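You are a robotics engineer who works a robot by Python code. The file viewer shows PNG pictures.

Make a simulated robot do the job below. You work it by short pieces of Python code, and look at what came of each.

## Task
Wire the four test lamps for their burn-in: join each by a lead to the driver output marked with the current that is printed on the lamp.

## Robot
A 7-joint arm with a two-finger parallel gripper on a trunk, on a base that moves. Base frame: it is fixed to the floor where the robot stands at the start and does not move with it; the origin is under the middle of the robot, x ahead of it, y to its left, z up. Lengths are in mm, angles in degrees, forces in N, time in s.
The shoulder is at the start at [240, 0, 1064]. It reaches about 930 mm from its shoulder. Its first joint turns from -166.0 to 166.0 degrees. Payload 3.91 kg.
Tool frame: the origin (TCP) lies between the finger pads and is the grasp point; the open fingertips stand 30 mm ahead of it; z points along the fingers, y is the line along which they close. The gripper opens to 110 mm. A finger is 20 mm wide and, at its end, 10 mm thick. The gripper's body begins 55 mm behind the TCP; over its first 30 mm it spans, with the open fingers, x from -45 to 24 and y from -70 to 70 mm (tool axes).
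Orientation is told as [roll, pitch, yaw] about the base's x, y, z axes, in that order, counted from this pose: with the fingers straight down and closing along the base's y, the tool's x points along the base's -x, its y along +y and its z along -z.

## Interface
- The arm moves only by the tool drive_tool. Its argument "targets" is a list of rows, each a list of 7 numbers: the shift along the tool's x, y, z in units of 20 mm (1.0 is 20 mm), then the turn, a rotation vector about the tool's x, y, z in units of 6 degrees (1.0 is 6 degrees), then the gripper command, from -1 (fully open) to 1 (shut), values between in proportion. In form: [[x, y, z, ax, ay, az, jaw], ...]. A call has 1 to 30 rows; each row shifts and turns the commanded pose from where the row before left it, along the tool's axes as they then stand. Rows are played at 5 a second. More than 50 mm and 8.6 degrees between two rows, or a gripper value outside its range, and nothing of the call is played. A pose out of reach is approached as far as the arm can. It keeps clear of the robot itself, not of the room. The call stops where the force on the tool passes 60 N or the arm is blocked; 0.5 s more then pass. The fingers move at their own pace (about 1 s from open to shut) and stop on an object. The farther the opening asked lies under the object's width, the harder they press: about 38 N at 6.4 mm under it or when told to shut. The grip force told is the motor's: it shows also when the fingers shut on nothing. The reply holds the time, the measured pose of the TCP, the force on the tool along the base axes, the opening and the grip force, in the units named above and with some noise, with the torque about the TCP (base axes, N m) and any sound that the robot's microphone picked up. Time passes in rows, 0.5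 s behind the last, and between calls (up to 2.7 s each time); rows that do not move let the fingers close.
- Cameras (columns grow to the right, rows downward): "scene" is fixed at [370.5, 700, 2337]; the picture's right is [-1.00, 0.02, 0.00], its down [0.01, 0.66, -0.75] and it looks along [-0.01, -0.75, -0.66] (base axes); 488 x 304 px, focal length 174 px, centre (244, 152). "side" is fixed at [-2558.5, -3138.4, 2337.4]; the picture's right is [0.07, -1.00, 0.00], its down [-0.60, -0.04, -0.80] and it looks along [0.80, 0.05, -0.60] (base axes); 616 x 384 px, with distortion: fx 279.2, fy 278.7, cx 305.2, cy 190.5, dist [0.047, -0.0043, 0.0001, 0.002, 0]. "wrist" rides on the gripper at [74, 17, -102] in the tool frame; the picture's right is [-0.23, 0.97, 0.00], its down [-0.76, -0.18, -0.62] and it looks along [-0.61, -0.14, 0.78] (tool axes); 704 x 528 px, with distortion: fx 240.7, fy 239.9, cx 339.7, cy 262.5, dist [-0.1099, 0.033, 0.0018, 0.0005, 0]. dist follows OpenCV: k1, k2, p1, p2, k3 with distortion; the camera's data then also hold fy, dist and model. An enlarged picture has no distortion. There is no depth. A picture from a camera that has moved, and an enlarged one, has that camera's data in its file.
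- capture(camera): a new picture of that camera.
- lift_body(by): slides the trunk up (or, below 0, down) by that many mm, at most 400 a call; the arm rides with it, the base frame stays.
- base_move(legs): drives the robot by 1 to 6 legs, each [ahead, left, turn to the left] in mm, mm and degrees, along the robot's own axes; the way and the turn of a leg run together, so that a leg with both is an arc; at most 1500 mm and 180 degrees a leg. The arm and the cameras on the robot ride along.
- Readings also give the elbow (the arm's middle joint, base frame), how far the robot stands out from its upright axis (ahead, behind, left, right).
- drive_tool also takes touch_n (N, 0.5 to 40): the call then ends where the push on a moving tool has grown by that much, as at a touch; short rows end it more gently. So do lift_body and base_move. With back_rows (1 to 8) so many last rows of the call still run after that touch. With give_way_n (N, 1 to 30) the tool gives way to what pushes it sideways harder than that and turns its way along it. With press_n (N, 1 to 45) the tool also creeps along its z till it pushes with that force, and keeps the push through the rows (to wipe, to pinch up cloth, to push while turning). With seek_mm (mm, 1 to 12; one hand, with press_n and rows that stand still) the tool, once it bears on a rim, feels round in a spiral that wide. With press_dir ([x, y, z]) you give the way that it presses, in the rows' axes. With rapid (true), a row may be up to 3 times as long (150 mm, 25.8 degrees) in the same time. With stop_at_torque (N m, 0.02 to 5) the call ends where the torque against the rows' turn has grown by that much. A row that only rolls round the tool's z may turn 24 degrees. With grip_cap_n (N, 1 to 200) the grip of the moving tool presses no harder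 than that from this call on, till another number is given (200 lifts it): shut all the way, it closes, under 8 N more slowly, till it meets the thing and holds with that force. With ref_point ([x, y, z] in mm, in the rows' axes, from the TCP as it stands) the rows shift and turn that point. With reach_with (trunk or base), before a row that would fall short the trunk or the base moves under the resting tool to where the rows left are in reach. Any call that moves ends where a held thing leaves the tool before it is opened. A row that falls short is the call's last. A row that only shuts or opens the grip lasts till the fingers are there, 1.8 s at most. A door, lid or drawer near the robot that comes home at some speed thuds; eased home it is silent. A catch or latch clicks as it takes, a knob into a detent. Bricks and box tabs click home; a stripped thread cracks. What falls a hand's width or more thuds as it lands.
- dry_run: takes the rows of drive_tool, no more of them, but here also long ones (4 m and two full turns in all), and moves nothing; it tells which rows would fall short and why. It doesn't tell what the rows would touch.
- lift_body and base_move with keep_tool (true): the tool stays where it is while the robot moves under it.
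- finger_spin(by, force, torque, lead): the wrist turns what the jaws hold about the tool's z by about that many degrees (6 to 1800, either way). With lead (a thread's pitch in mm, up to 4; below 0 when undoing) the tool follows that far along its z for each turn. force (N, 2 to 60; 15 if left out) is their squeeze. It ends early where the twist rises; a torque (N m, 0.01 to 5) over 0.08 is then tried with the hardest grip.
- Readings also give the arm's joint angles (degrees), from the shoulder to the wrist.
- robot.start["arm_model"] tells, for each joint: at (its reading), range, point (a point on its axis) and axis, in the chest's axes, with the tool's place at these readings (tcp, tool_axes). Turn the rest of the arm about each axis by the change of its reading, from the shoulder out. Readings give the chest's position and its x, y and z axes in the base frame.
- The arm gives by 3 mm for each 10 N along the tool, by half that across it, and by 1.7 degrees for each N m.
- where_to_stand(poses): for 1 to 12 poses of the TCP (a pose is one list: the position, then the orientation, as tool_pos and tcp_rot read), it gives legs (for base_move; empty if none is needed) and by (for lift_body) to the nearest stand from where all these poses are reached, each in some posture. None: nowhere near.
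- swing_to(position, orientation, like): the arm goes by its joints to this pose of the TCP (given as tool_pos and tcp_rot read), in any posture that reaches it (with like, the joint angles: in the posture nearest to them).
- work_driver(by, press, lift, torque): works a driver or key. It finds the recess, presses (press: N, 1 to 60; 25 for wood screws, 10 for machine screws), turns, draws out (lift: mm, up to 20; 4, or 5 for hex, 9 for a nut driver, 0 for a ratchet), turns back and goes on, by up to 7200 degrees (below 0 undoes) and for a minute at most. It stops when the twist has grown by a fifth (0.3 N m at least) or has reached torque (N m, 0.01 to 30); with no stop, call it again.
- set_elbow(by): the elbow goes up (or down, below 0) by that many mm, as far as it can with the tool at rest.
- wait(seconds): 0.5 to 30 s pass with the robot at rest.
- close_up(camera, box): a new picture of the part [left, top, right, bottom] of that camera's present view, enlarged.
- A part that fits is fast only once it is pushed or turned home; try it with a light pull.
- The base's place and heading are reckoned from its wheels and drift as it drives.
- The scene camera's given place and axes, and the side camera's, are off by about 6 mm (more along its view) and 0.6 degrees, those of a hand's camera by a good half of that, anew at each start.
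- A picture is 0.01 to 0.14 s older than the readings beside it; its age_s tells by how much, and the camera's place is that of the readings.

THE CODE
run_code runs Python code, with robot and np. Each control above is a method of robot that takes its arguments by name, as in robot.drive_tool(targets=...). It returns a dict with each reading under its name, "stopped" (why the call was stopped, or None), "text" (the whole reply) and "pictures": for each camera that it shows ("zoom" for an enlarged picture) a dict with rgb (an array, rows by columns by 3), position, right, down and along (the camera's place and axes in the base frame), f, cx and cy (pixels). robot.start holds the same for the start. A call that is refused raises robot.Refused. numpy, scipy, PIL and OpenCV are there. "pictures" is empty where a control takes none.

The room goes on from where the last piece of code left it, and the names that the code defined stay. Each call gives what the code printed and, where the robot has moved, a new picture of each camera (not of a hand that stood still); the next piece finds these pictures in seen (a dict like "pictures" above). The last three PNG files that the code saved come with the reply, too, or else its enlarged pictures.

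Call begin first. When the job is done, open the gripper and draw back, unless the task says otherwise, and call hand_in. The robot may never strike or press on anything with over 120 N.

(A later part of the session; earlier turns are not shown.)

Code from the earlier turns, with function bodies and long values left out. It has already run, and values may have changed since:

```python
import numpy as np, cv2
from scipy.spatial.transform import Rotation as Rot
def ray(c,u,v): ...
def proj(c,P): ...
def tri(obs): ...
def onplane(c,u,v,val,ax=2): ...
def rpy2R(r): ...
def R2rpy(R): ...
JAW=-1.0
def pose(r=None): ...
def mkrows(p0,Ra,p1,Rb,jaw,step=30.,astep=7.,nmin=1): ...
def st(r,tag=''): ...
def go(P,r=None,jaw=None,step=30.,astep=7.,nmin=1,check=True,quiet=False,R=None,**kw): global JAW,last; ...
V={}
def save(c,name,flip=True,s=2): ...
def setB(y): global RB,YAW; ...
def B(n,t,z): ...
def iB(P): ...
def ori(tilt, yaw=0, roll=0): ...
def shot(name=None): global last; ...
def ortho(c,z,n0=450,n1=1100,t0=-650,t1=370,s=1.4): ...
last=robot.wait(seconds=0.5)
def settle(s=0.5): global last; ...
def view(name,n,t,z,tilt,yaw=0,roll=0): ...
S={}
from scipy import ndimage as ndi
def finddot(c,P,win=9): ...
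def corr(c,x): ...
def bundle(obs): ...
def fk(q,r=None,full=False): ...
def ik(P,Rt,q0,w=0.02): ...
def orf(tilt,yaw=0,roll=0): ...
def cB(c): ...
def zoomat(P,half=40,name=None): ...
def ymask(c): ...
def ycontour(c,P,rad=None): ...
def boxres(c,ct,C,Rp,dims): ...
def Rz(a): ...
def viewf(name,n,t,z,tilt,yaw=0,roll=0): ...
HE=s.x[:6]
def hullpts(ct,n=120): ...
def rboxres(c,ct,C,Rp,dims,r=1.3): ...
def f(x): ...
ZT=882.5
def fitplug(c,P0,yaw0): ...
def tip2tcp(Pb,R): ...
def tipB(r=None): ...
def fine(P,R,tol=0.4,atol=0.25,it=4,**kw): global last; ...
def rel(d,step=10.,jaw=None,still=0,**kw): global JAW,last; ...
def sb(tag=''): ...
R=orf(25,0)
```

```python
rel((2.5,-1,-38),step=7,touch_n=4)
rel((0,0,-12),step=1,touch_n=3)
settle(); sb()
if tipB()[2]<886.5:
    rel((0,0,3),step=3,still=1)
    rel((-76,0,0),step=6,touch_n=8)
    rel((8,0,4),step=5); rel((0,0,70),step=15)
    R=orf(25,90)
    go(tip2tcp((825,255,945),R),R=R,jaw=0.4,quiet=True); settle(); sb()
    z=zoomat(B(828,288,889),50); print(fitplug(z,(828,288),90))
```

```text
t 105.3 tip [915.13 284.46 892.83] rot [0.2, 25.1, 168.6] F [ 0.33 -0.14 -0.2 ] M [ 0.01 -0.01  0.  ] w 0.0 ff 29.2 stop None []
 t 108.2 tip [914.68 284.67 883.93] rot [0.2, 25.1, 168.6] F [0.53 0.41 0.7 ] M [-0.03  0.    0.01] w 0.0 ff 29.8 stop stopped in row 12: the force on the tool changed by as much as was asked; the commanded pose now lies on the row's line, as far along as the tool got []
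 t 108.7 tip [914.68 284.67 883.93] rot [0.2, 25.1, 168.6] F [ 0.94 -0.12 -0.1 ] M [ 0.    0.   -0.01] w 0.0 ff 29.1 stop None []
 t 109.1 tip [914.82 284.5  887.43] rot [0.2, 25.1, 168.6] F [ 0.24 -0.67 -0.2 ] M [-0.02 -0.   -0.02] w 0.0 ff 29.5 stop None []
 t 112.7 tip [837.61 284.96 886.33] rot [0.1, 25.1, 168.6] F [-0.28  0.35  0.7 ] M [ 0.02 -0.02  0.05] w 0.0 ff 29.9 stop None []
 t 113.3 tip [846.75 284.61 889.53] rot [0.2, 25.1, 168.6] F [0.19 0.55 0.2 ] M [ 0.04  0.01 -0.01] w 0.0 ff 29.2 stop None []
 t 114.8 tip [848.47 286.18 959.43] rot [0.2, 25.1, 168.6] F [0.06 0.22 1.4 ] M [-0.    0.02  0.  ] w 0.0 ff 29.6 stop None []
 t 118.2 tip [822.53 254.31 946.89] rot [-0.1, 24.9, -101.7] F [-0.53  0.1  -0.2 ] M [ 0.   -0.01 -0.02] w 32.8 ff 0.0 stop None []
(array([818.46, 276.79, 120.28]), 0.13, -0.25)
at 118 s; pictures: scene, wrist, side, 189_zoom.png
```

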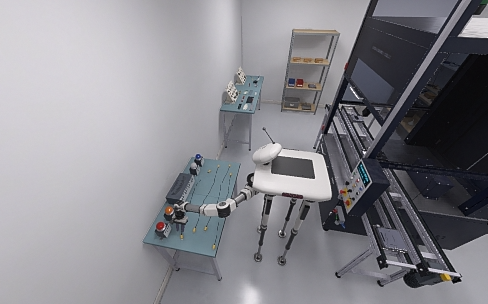

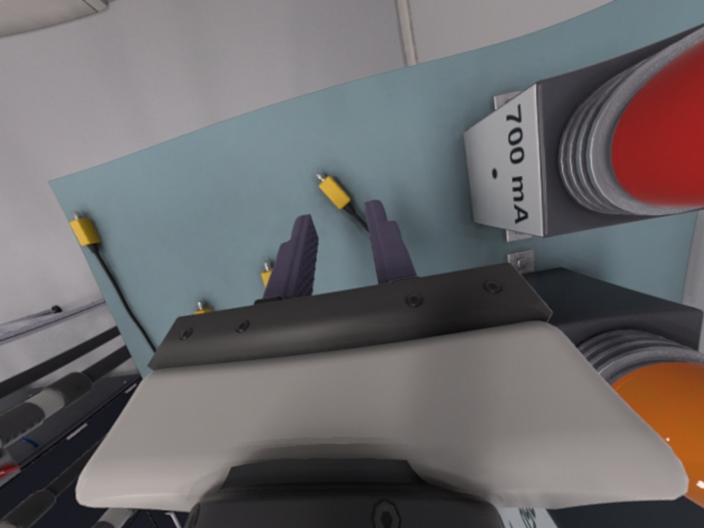

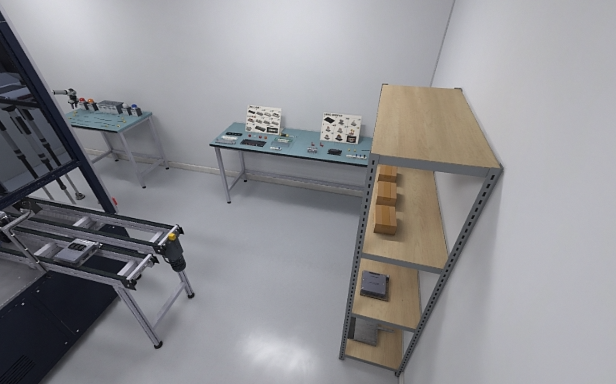

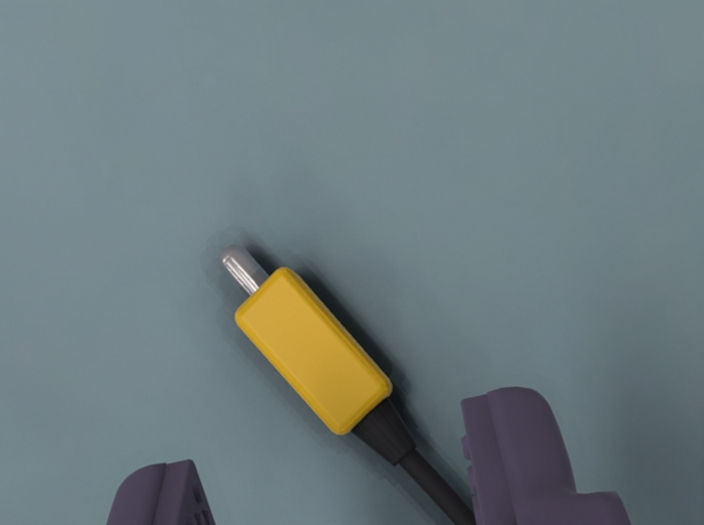

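```python
TILT=25
def over(pl,h,fw=1.0):
    R=orf(TILT,pl[2]); a=np.radians(pl[2])
    return tip2tcp((pl[0]+fw*np.cos(a),pl[1]+fw*np.sin(a),h),R),R
def approach(pl,jaw=0.4):
    P,R=over(pl,925,-12); go(P,R=R,jaw=jaw,quiet=True,step=20); settle()
    z=zoomat(B(pl[0],pl[1],889),45); pl2,e,m=fitplug(z,pl,pl[2]); print('plug',pl2,e,m)
    P,R=over(pl2,905); go(P,R=R,quiet=True,step=10); print(fine(P,R,tol=0.7,it=3))
    P,R=over(pl2,886); go(P,R=R,quiet=True,step=4,touch_n=4); settle(); sb()
    return pl2
def toolcam(c):
    c=corr(c,HE); p=c['tp']; R=rpy2R(c['tr'])
    return {**c,'position':R.T@(c['position']-p),**{k:R.T@c[k] for k in ('right','down','along')}}
def handzoom(name=None):
    z=dict(robot.close_up(camera='wrist',box=[280,158,400,248])['pictures']['zoom'])
    z['tp']=np.array(last['tool_pos']); z['tr']=np.array(last['tcp_rot'])
    if name: V[name]=z
    return z
pl=approach([818.5,276.8,120.3])
z=handzoom('h0'); pl3,e,m=fitplug(z,pl,pl[2]); print(pl3,e,m)
p,R=pose(); print('in tool',R.T@(B(pl3[0],pl3[1],889)-p))
```

```text
plug [818.05 276.52 120.11] 0.14 -0.32
(array([-0.58,  0.51, -0.29]), 0.25)
 t 125.0 tip [817.47 275.51 886.09] rot [0.1, 24.9, -71.1] F [0.39 0.59 0.4 ] M [0.04 0.01 0.01] w 32.8 ff 0.0 stop None []
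[818.09 277.26 118.78] 0.17 -0.42
in tool [ 2.31  1.42 27.86]
at 125 s; pictures: scene, wrist, side, 195_zoom.png, 204_zoom.png
```

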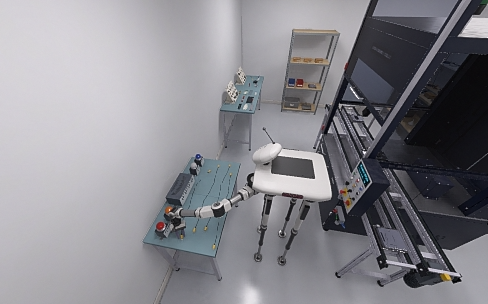

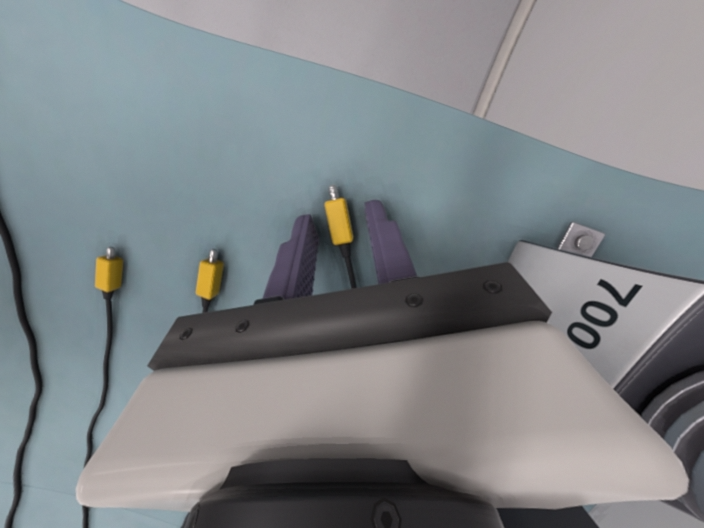

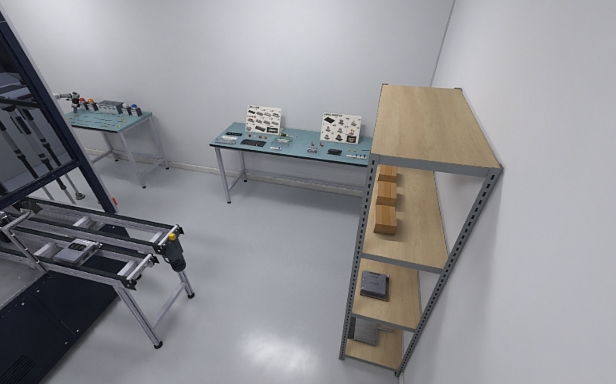

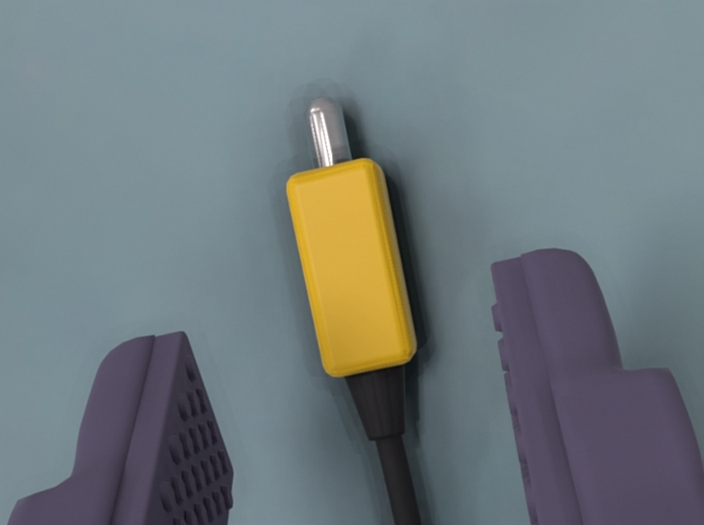

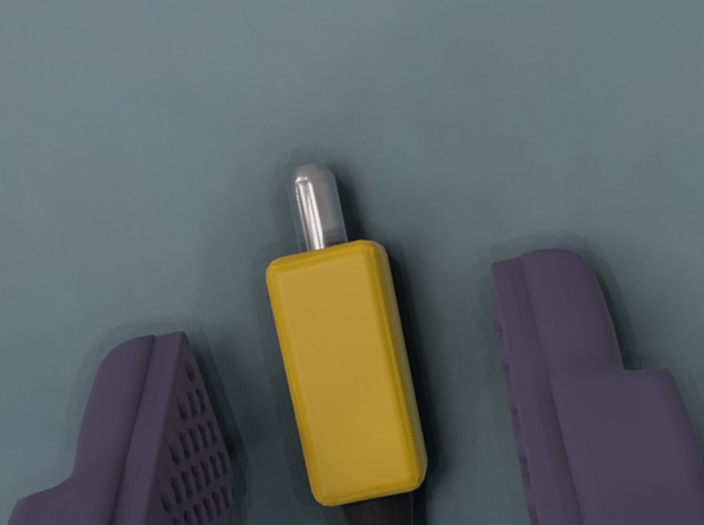

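```python
def jaw(j,n=1,**kw):
    global last,JAW
    JAW=j; last=robot.drive_tool(targets=[[0,0,0,0,0,0,j]]*n,**kw); sb('jaw'); return last
jaw(0.7); jaw(1.0,2)
G=dict(pose=pose()); za=handzoom('h1')
rel((0,0,40),step=8); settle(); sb(); zb=handzoom('h2')
```

```text
jaw t 125.7 tip [817.53 275.64 886.01] rot [-0.2, 25.0, -71.3] F [-0.49  0.41  0.1 ] M [-0.01 -0.01 -0.02] w 15.9 ff 0.2 stop None []
jaw t 126.7 tip [817.53 275.64 886.11] rot [-0.2, 25.0, -71.3] F [ 0.22 -0.57  0.7 ] M [0.01 0.   0.04] w 11.9 ff 37.4 stop None []
 t 128.2 tip [817.47 275.93 926.41] rot [-0.2, 25.0, -71.3] F [ 0.45 -0.21 -0.4 ] M [ 0.    0.   -0.02] w 11.9 ff 37.6 stop None []
 t 128.7 tip [817.49 275.83 926.31] rot [-0.2, 25.0, -71.3] F [-0.2  -0.04 -0.2 ] M [-0.03 -0.04  0.  ] w 11.9 ff 38.2 stop None []
at 129 s; pictures: scene, wrist, side, 208_zoom.png, 211_zoom.png
```

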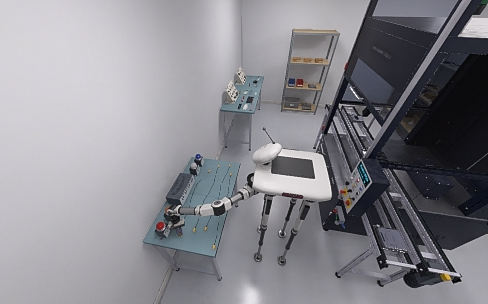

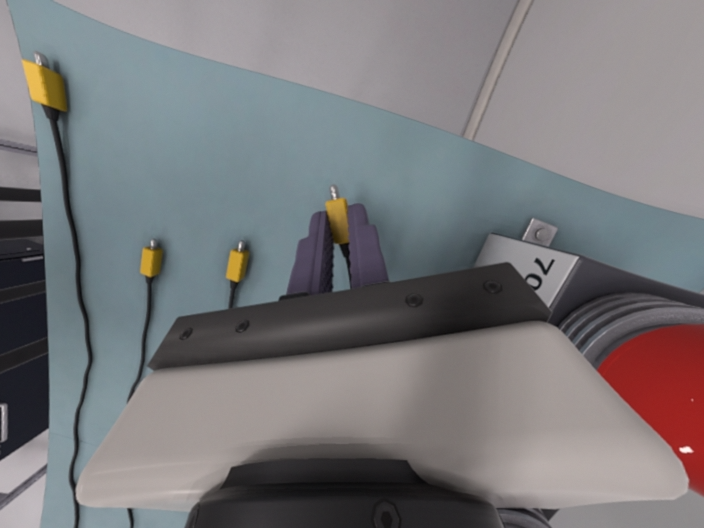

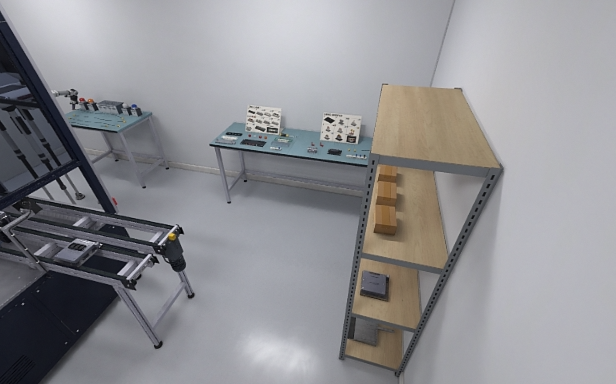

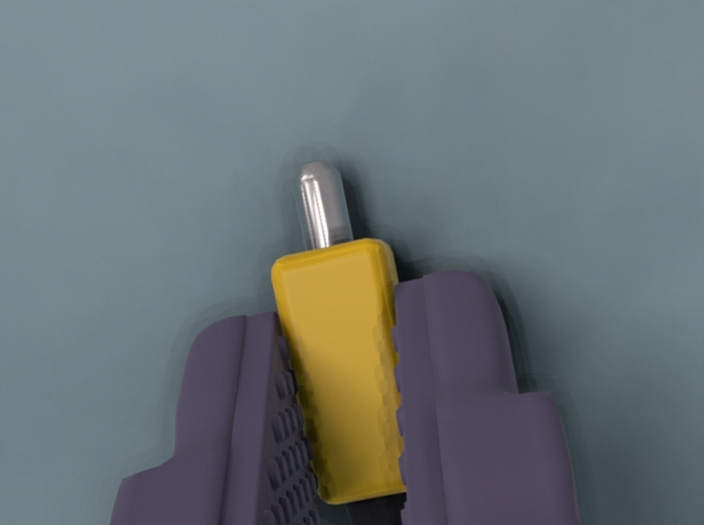

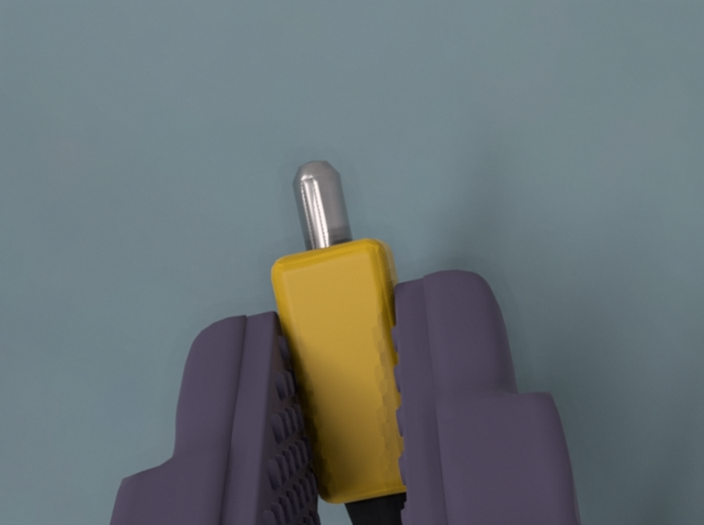

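```python
for nm,uv,uv2 in (('h0',(312,164),(323,246)),('h1',(316,162),(329,244))):
    z=V[nm]; p=z['tp'];R=rpy2R(z['tr'])
    c=corr(z,HE)
    a=onplane(c,*uv,889);b=onplane(c,*uv2,889)
    print(nm,R.T@(a-p),R.T@(b-p),iB(a),z['f'],z['cx'],z['cy'],z['position'],toolcam(z)['position'],toolcam(z)['along'].tolist())
c=shot(); ct=toolcam(c); print(ct['position'],ct['along'])
for uv in [(243,229),(255,228),(266,249),(441,187),(429,190),(428,218)]: print(uv,onplane(ct,*uv,29,2))
zt=toolcam(V['h0'])
for uv in [(184,332),(492,263)]: print(uv,onplane(zt,*uv,29,2))
zt=toolcam(V['h2'])
for uv in [(277,312),(396,283)]: print(uv,onplane(zt,*uv,29,2))
print(proj(ct,onplane(zt,316,162,39,2)))
save(c,'a.png',flip=False)
```

```text
h0 [22.63  2.32 37.3 ] [14.89  1.65 33.7 ] [807.57 297.06 889.  ] 1351.0 350.5 606.2 [ 869.2  125.7 1035.7] [  74.44   18.32 -105.07] [-0.6121453741571682, -0.14190293337252366, 0.7779084768777443]
h1 [22.74  1.81 37.41] [14.89  1.37 33.75] [807.16 297.07 889.  ] 1351.0 350.5 606.2 [ 869.5  125.2 1037. ] [  74.67   17.61 -106.44] [-0.6107282865614846, -0.14213278515391872, 0.7789796090900348]
[  73.51   17.35 -105.76] [-0.61 -0.14  0.78]
(243, 229) [ 10.18 -62.63  29.  ]
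(255, 228) [  8.9  -54.46  29.  ]
(266, 249) [ -8.58 -54.3   29.  ]
(441, 187) [ 9.85 63.79 29.  ]
(429, 190) [ 9.43 56.67 29.  ]
(428, 218) [-9.57 55.74 29.  ]
(184, 332) [ 10.75 -15.01  29.  ]
(492, 263) [10.92 19.16 29.  ]
(277, 312) [ 9.73 -5.63 29.  ]
(396, 283) [10.08  7.7  29.  ]
[333.64 184.68]
at 129 s; pictures: a.png
```

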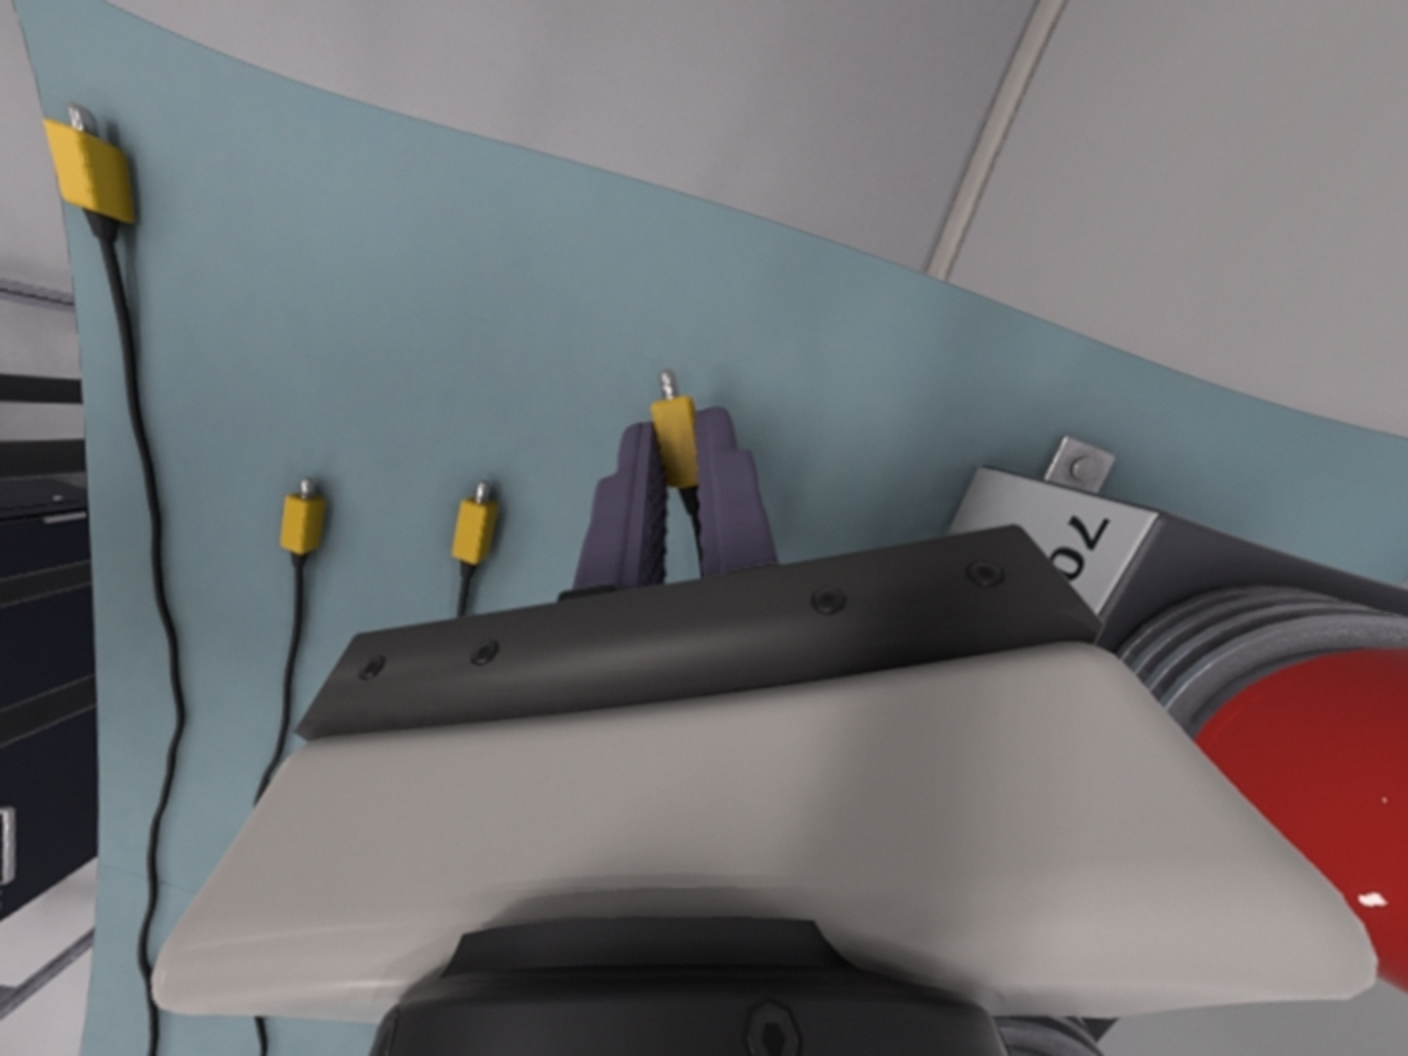

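```python
tc=[toolcam(c) for k,c in V.items() if 'tp' in c and k[0] in 'dfp']
CP=np.mean([c['position'] for c in tc],0); print(CP,np.std([c['position'] for c in tc],0))
rs=Rot.from_matrix([np.stack([c['right'],c['down'],c['along']],1) for c in tc]); CR=rs.mean().as_matrix(); print(np.degrees((rs.mean().inv()*rs).as_rotvec()).std(0))
def tcam(c): return {**c,'position':CP,'right':CR[:,0],'down':CR[:,1],'along':CR[:,2]}
zt=tcam(V['h0'])
for uv in [(184,332),(492,263)]: print(uv,onplane(zt,*uv,29,2))
zt=tcam(V['h2'])
for uv in [(277,312),(396,283)]: print(uv,onplane(zt,*uv,29,2))
def planeT(c,u,v,nrm,d):
    o,r=ray(c,u,v); return o+r*(d-o@nrm)/(r@nrm)
pg,Rg=G['pose']; up=Rg.T@np.array([0,0,1.])
TIP=planeT(zt,316,161,up,ZT+6.3-pg[2]); BASE=planeT(zt,329,244,up,ZT+6.3-pg[2]); print(TIP,BASE)
def inpose(k,stand,TIP,dz=0,dt=0,yaw=0):
    R=orf(TILT,yaw); return S[k]+B(-stand,dt,dz)-R@TIP,R
go(tip2tcp((820,230,935),orf(25,60)),R=orf(25,60),step=15)
P,R=inpose('L900',70,TIP,10); go(P,R=R,step=15)
P,R=inpose('L900',30,TIP); go(P,R=R,step=10); settle(); sb()
def frontzoom(name=None):
    z=dict(robot.close_up(camera='wrist',box=[252,110,412,230])['pictures']['zoom'])
    z['tp']=np.array(last['tool_pos']); z['tr']=np.array(last['tcp_rot'])
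    if name: V[name]=z
    return z
z=frontzoom('i0'); p,R=pose(); print('tip',iB(p+R@TIP),'pred sock',proj(tcam(z),R.T@(S['L900']-p)),'pred tip',proj(tcam(z),TIP))
```

```text
[  74.3    17.19 -105.75] [0.97 1.35 0.78]
[0.08 0.06 0.08]
(184, 332) [ 10.35 -16.38  29.  ]
(492, 263) [10.55 17.96 29.  ]
(277, 312) [10.31 -5.79 29.  ]
(396, 283) [10.66  7.55 29.  ]
[22.46  1.51 37.5 ] [14.55  1.04 33.82]
 t 130.8 pos [840.7, 54.8, 961.4] rot [-0.1, 25.2, -131.7] F [-0.6, -0.5, 0.5] M [-0.04, -0.01, 0.0] w 11.9 ff 37.7 stop None
 t 133.2 pos [838.5, -34.8, 960.0] rot [0.3, 24.9, 168.8] F [-0.9, 0.8, 0.2] M [-0.01, 0.03, -0.02] w 11.9 ff 38.0 stop None
 t 134.6 pos [875.3, -43.5, 947.5] rot [-0.3, 25.3, 168.4] F [0.1, -1.3, 0.1] M [0.0, -0.02, 0.0] w 11.9 ff 38.3 stop None
 t 135.1 tip [879.25 131.12 920.18] rot [-0.3, 25.3, 168.5] F [ 0.26 -0.25 -0.1 ] M [-0.    0.02 -0.02] w 11.9 ff 37.6 stop None []
tip [902.76 129.63 922.99] pred sock [312.44 116.4 ] pred tip [361.05 336.26]
at 135 s; pictures: scene, wrist, side, 221_zoom.png
```

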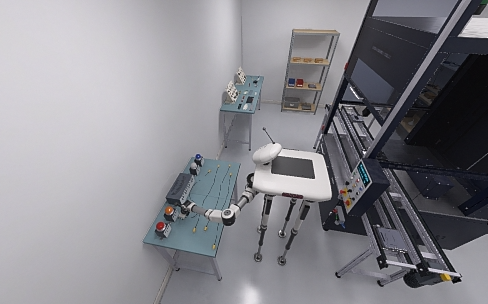

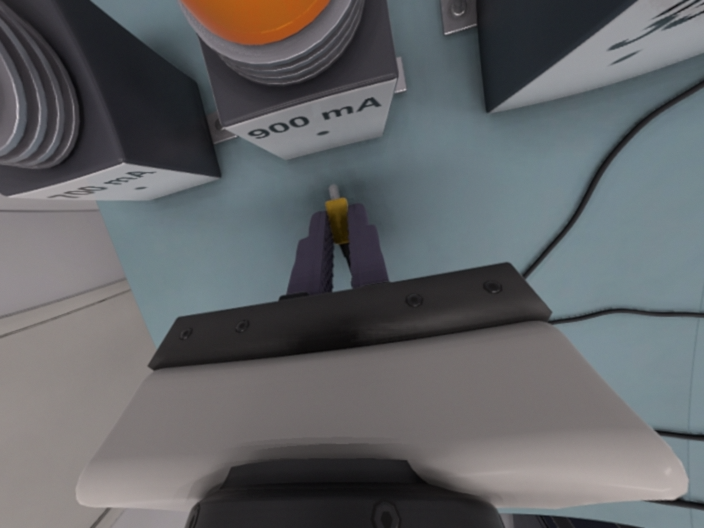

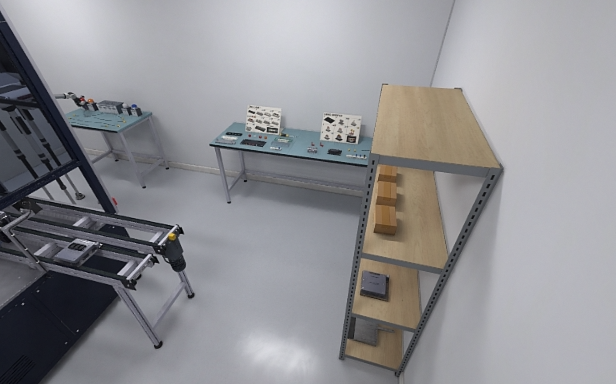

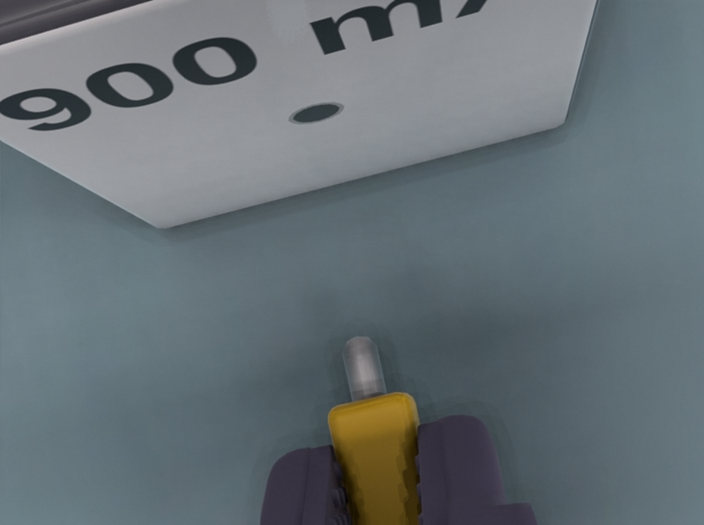

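```python
def sockT(z,k):
    zt=tcam(z); p=z['tp'];R=rpy2R(z['tr']); u,v=proj(zt,R.T@(S[k]-p))
    g=np.array(z['rgb']).astype(float).mean(2); h=48
    u0,v0=int(u),int(v); y0=max(v0-26,0);x0=max(u0-h,0); pa=g[y0:v0+26,x0:u0+h]
    bg=np.percentile(pa,70); m=pa<0.62*bg; lab,n=ndi.label(m); best=None
    for i in range(1,n+1):
        mm=lab==i; ys,xs=np.nonzero(mm)
        if mm.sum()<30 or xs.min()==0 or ys.min()==0 or xs.max()==pa.shape[1]-1 or ys.max()==pa.shape[0]-1: continue
        cu,cv_=xs.mean()+x0,ys.mean()+y0; d=np.hypot(cu-u,cv_-v)
        if best is None or d<best[0]: best=(d,cu,cv_,mm.sum())
    if best is None: return None
    up=R.T@np.array([0,0,1.]); Pt=planeT(zt,best[1],best[2],up,S[k][2]-p[2])
    d=iB(R@(Pt-TIP)); print('sock px',np.round(best,1),'pred',round(u,1),round(v,1),'tip->sock',d)
    return d
d=sockT(z,'L900')
rel((d[0]-7,d[1],d[2]),step=5,still=2); z=frontzoom('i1'); d=sockT(z,'L900')
```

```text
sock px [  4.9 315.8 112.8 557. ] pred 312.4 116.4 tip->sock [30.81 -0.22  0.58]
 t 136.5 tip [903.22 128.62 922.08] rot [-0.3, 25.3, 168.5] F [ 0.26 -0.25  0.6 ] M [-0.    0.01 -0.02] w 11.9 ff 37.7 stop None []
at 137 s; pictures: scene, wrist, side, 224_zoom.png
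```

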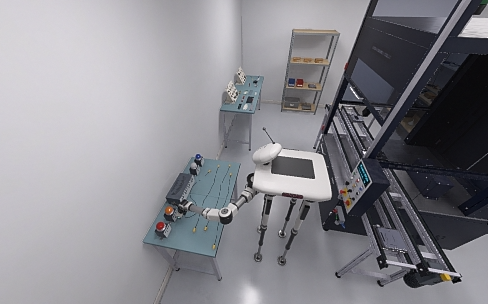

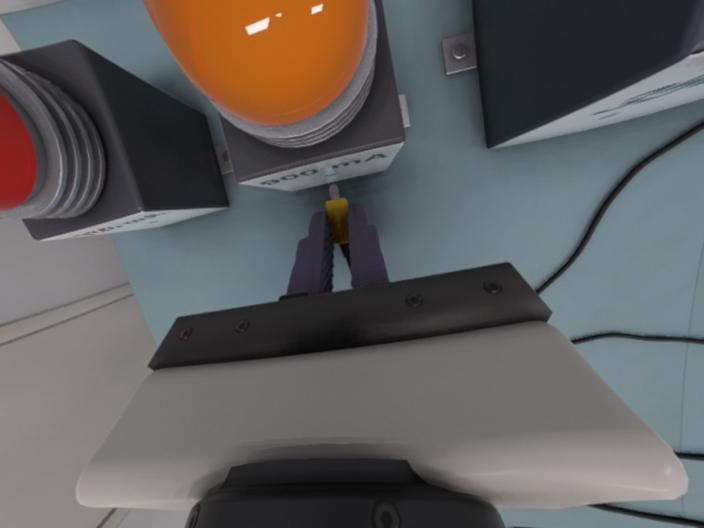

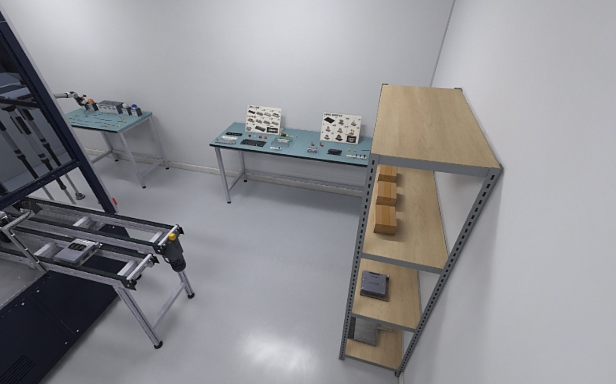

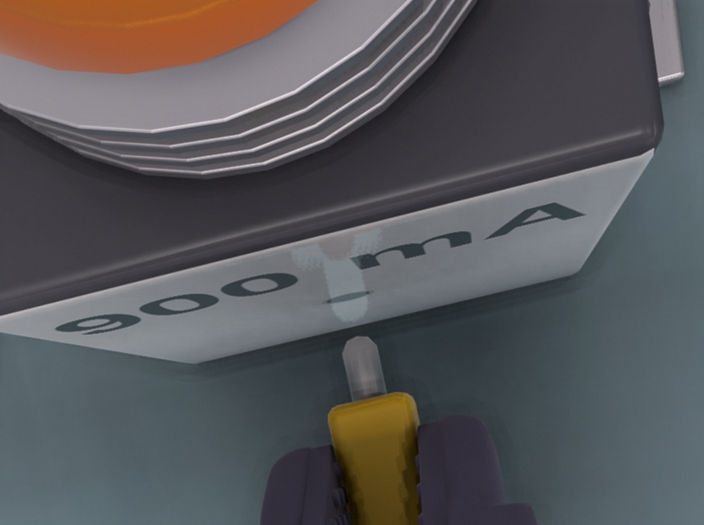

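```python
def sockuv(z,k,u,v):
    zt=tcam(z); p=z['tp'];R=rpy2R(z['tr']); up=R.T@np.array([0,0,1.])
    Pt=planeT(zt,u,v,up,S[k][2]-p[2]); return iB(R@(Pt-TIP))
print(sockuv(z,'L900',348,297.5)); p,R=pose(); print(iB(p+R@TIP),iB(S['L900']))
for i in range(3):
    last=robot.drive_tool(targets=[[0,0,0,0,0,0,JAW]]*2); p,R=pose(); print(iB(p+R@TIP),last['tcp_rot'],iB(fk(last['joint angles'])[0]-p))
```

```text
[ 5.94  0.88 -1.32]
[926.73 127.13 924.89] [933.24 129.99 923.57]
[926.69 127.32 924.89] [-0.3, 25.3, 168.5] [ 1.48 -0.5   0.47]
[926.61 127.2  924.79] [-0.3, 25.3, 168.5] [ 1.56 -0.38  0.57]
[926.59 127.3  924.79] [-0.3, 25.3, 168.5] [ 1.58 -0.48  0.57]
at 138 s; pictures: scene, wrist, side
```

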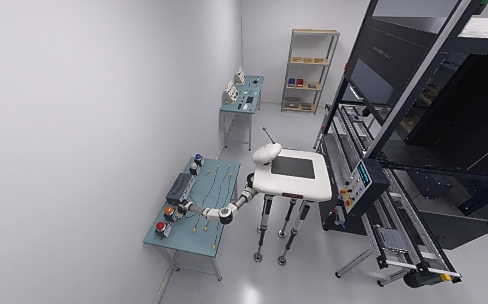

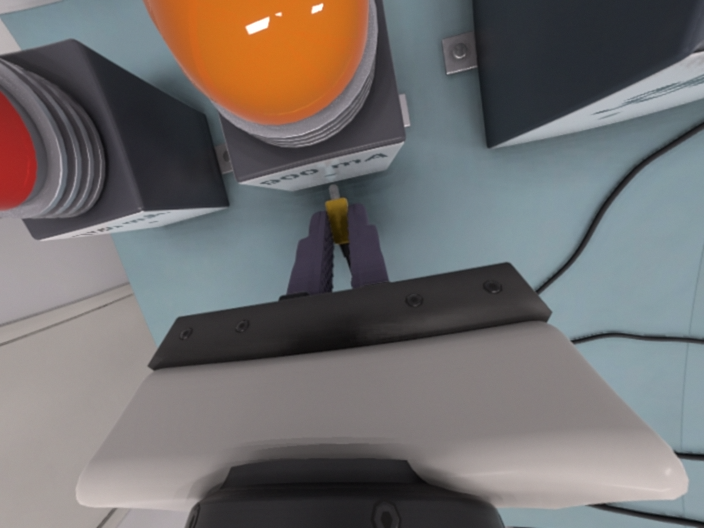

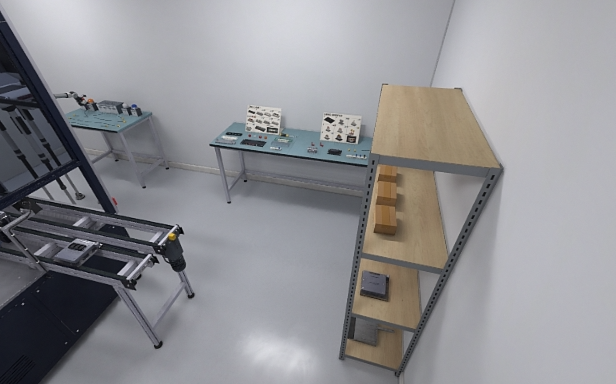

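```python
def tipnow(): p,R=pose(); return iB(p+R@TIP)
rel((2,0.85,-0.6),step=3,still=1); print(tipnow())
rel((15,0,0),step=1,touch_n=6); print(tipnow()); print(last['text'])
z=frontzoom()
```

```text
t 138.6 tip [906.94 130.9  920.58] rot [-0.3, 25.3, 168.5] F [ 0.14 -0.18  0.9 ] M [-0.02 -0.01  0.  ] w 11.9 ff 38.3 stop None []
[930.45 129.41 923.39]
 t 140.8 tip [909.29 130.69 918.67] rot [-0.3, 24.8, 168.4] F [-2.53  0.92 -0.5 ] M [0.03 0.07 0.01] w 11.9 ff 38.1 stop stopped in row 9: the force on the tool changed by as much as was asked; the commanded pose now lies on the row's line, as far along as the tool got []
[932.83 129.16 921.27]
t: 140.8
tool_pos: [904.8, -49.7, 945.9]
tcp_rot: [-0.3, 24.8, 168.4]
force: [-2.3, 1.4, -0.5]
moment: [0.04, 0.06, 0.01]
grip_width: 11.9
finger_force: 38.1
joint angles: [-67.2, 98.9, 101.3, 84.2, 87.6, 56.0, -17.8]
elbow: [489.4, 92.7, 1192.2]
joints allow a turn about the tool's z of: [190.0, -150.0]
trunk travel left (down, up): [-658.0, 25.0]
robot x, y, heading: [26.0, -136.8, -11.0]
stands out: [891.0, 340.0, 384.0, 340.0]
chest position: [161.7, -164.2, 1143.4]
chest axes: [[0.9809, -0.1943, 0.0001], [0.1943, 0.9809, 0.0], [-0.0001, 0.0, 1.0]]
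stopped in row 9: the force on the tool changed by as much as was asked; the commanded pose now lies on the row's line, as far along as the tool got
at 141 s; pictures: scene, wrist, side, 232_zoom.png
```

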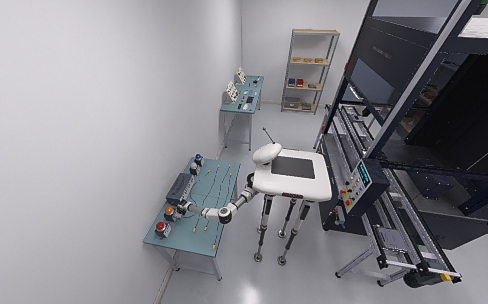

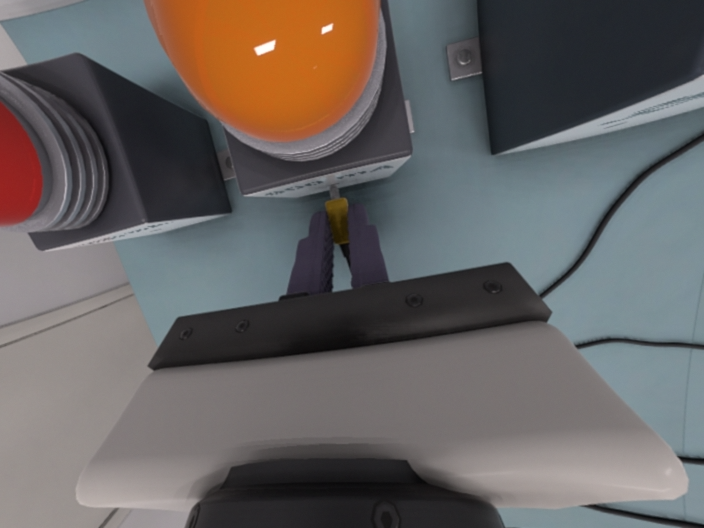

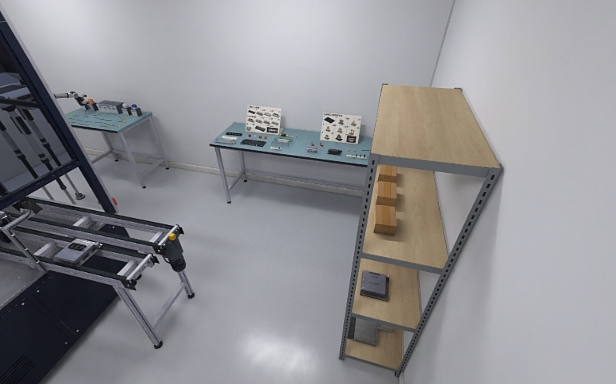

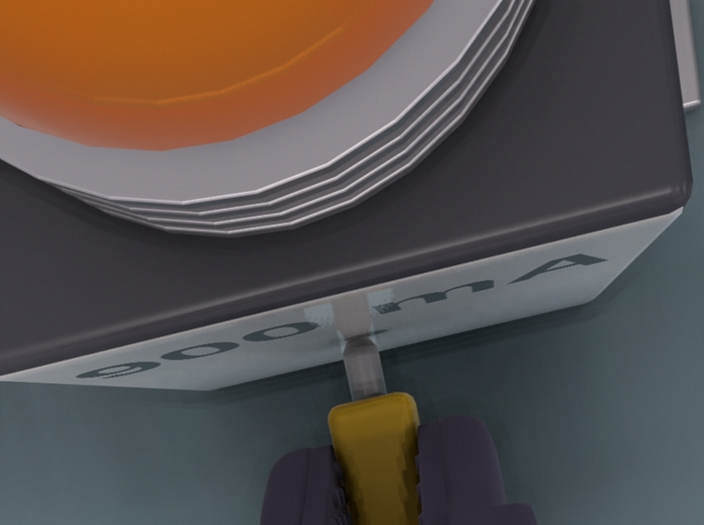

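```python
def seek(f=18,mm=4,n=10):
    global last
    p,R=pose(); d=R.T@B(1,0,0)
    last=robot.drive_tool(targets=[[0,0,0,0,0,0,JAW]]*n,press_n=f,press_dir=[float(x) for x in d],seek_mm=mm)
    sb(); print(tipnow()); print('\n'.join(l for l in last['text'].split('\n') if l.split(':')[0] not in ('t','tool_pos','tcp_rot','force','moment','grip_width','finger_force','joint angles','elbow','trunk travel left (down, up)','robot x, y, heading','stands out','chest position','chest axes')))
seek(); z=frontzoom()
```

```text
t 147.2 tip [920.01 129.79 924.95] rot [0.2, 21.8, 168.2] F [-3.33  0.35  1.  ] M [ 0.02  0.05 -0.01] w 11.9 ff 37.9 stop stopped in row 10: it sank and bears again, or is held from two sides; the commanded pose is now the measured one [('heard', 'snap')]
[943.64 128.11 926.33]
mean force: [-7.72, 1.13, 0.48]
joints allow a turn about the tool's z of: [180.0, -160.0]
the tool went since the first touch: [9.7, -3.5, 5.3]
heard: snap
stopped in row 10: it sank and bears again, or is held from two sides; the commanded pose is now the measured one
at 147 s; pictures: scene, wrist, side, 235_zoom.png
```

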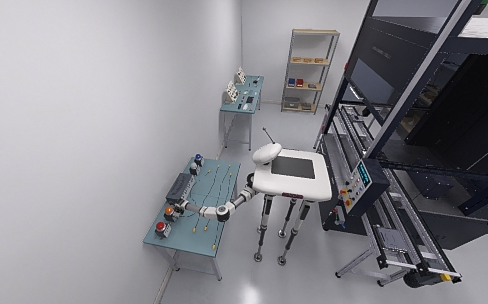

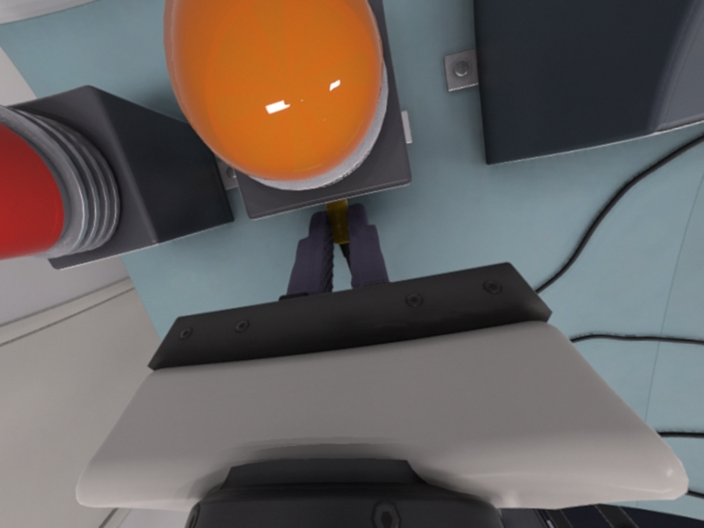

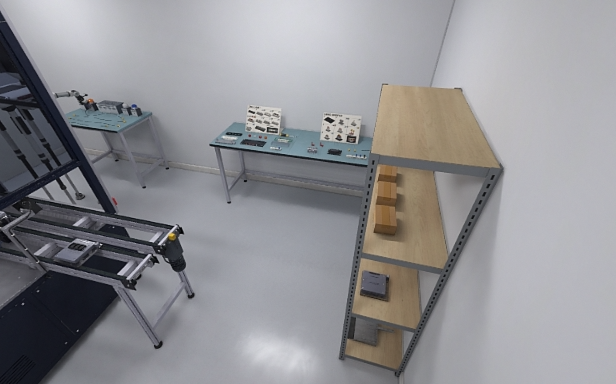

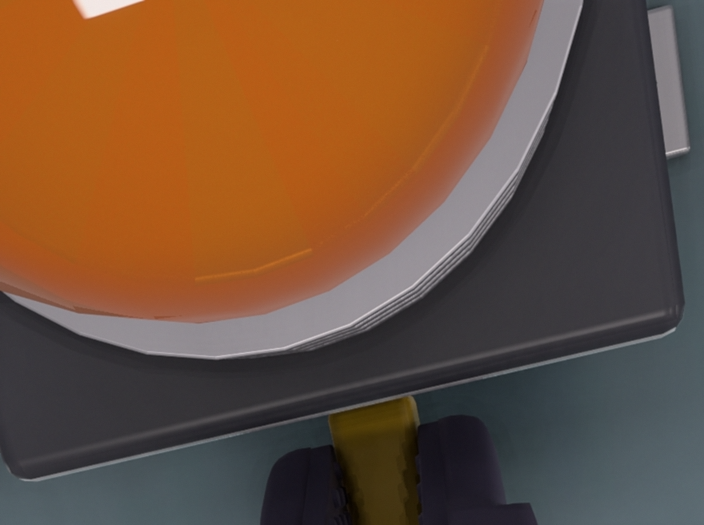

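```python
settle(); sb()
rel((-3,0,0),step=0.4,touch_n=4); print(tipnow(),last.get('heard'))
settle(); sb()
```

```text
t 147.7 tip [920.01 129.79 924.95] rot [0.2, 21.8, 168.2] F [-4.39 -0.99  0.8 ] M [-0.    0.05 -0.01] w 11.9 ff 37.8 stop None []
 t 149.5 tip [920.03 129.9  924.84] rot [0.1, 22.3, 168.2] F [ 3.18 -0.07  1.8 ] M [ 0.   -0.17 -0.01] w 11.9 ff 37.6 stop None []
[943.65 128.23 926.43] None
 t 150.0 tip [920.05 129.8  924.74] rot [0.1, 22.3, 168.2] F [ 2.71 -0.27  1.6 ] M [-0.03 -0.19 -0.03] w 11.9 ff 37.8 stop None []
at 150 s; pictures: scene, wrist, side
```

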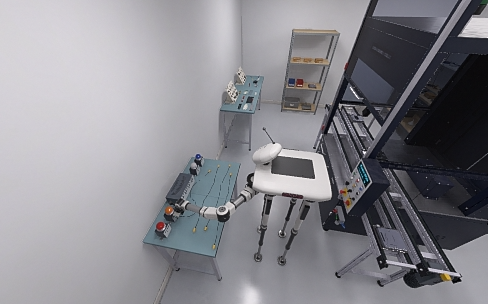

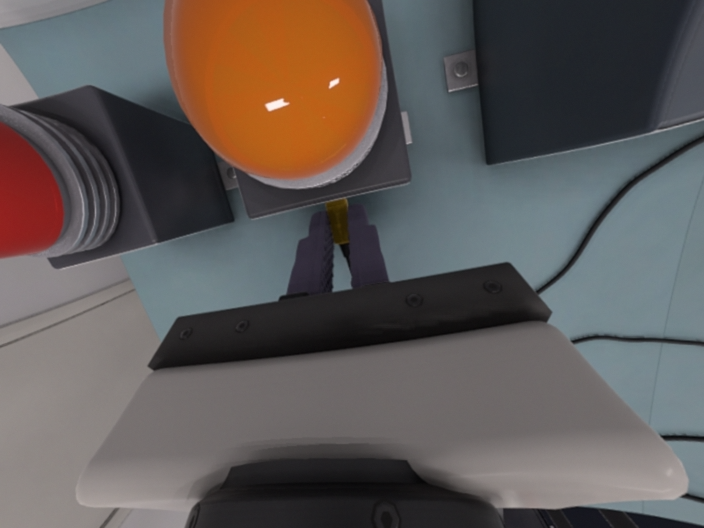

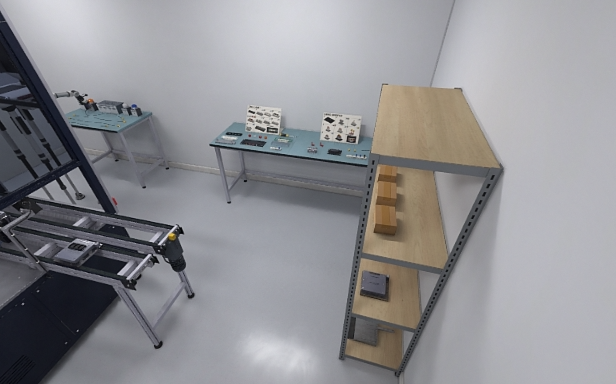

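```python
def release():
    jaw(0.5,3); rel((-8,0,22),step=8); 
rel((1.5,0,0),step=0.5); release()
R=orf(35,0); go(tip2tcp((865,130,965),R),R=R,step=15); settle()
z=zoomat(S['L900']+B(-12,0,0),30,'s1')
```

```text
t 150.7 tip [920.01 129.86 924.82] rot [0.0, 22.2, 168.2] F [-0.14 -0.84  3.1 ] M [-0.02 -0.06 -0.03] w 11.9 ff 38.1 stop None []
jaw t 151.9 tip [918.59 129.54 924.03] rot [0.2, 21.7, 168.3] F [ 0.33 -0.14 -0.6 ] M [ 0.01 -0.01  0.  ] w 27.8 ff 0.0 stop None []
 t 152.9 tip [910.3  130.4  946.15] rot [0.2, 21.8, 168.3] F [0.33 0.37 0.  ] M [0.04 0.03 0.  ] w 27.8 ff 0.0 stop None []
 t 154.2 pos [854.6, -40.6, 990.3] rot [0.0, 35.0, 168.3] F [-0.6, 0.3, 1.1] M [0.02, -0.03, 0.01] w 27.8 ff 0.0 stop None
at 155 s; pictures: scene, wrist, side, 248_zoom.png
```

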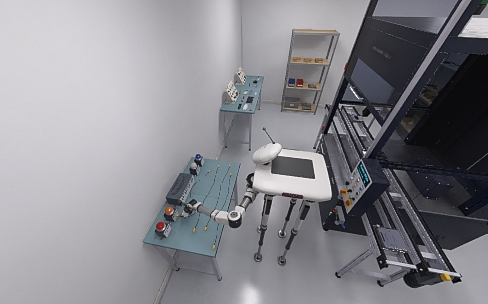

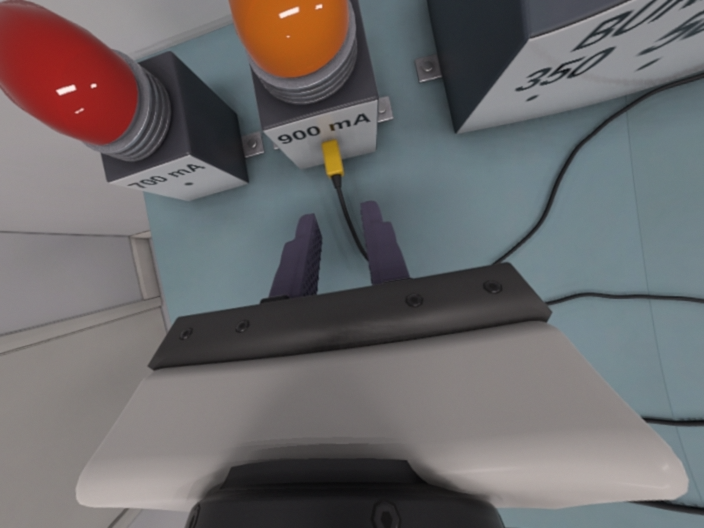

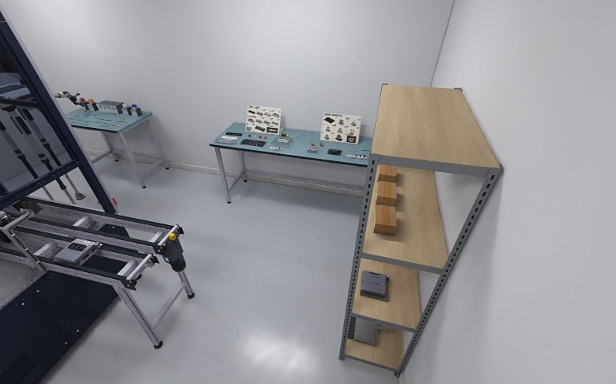

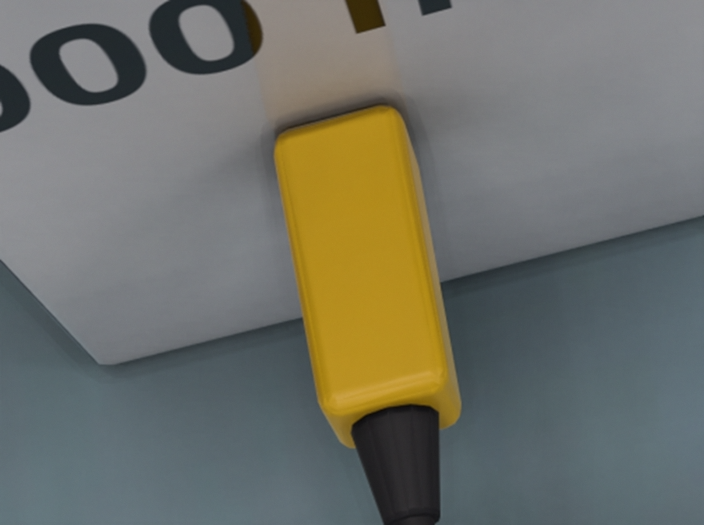

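```python
go(tip2tcp((820,60,1010),orf(25,0)),R=orf(25,0),quiet=True)
R=orf(25,-90); go(tip2tcp((800,-370,980),R),R=R,jaw=0.4); settle(); c=shot()
for P in [(820,-450)]: print(fitplug(c,P,-110))
zz=robot.close_up(camera='scene',box=[135,145,245,265])
```

```text
t 159.7 pos [712.2, -507.8, 1008.7] rot [0.2, 25.5, 78.5] F [-0.4, -0.3, -0.6] M [0.02, 0.02, -0.01] w 32.5 ff 0.0 stop None
(array([ 823.71, -443.69, -112.46]), 0.3, -0.29)
at 160 s; pictures: scene, wrist, side, 256_zoom.png
```

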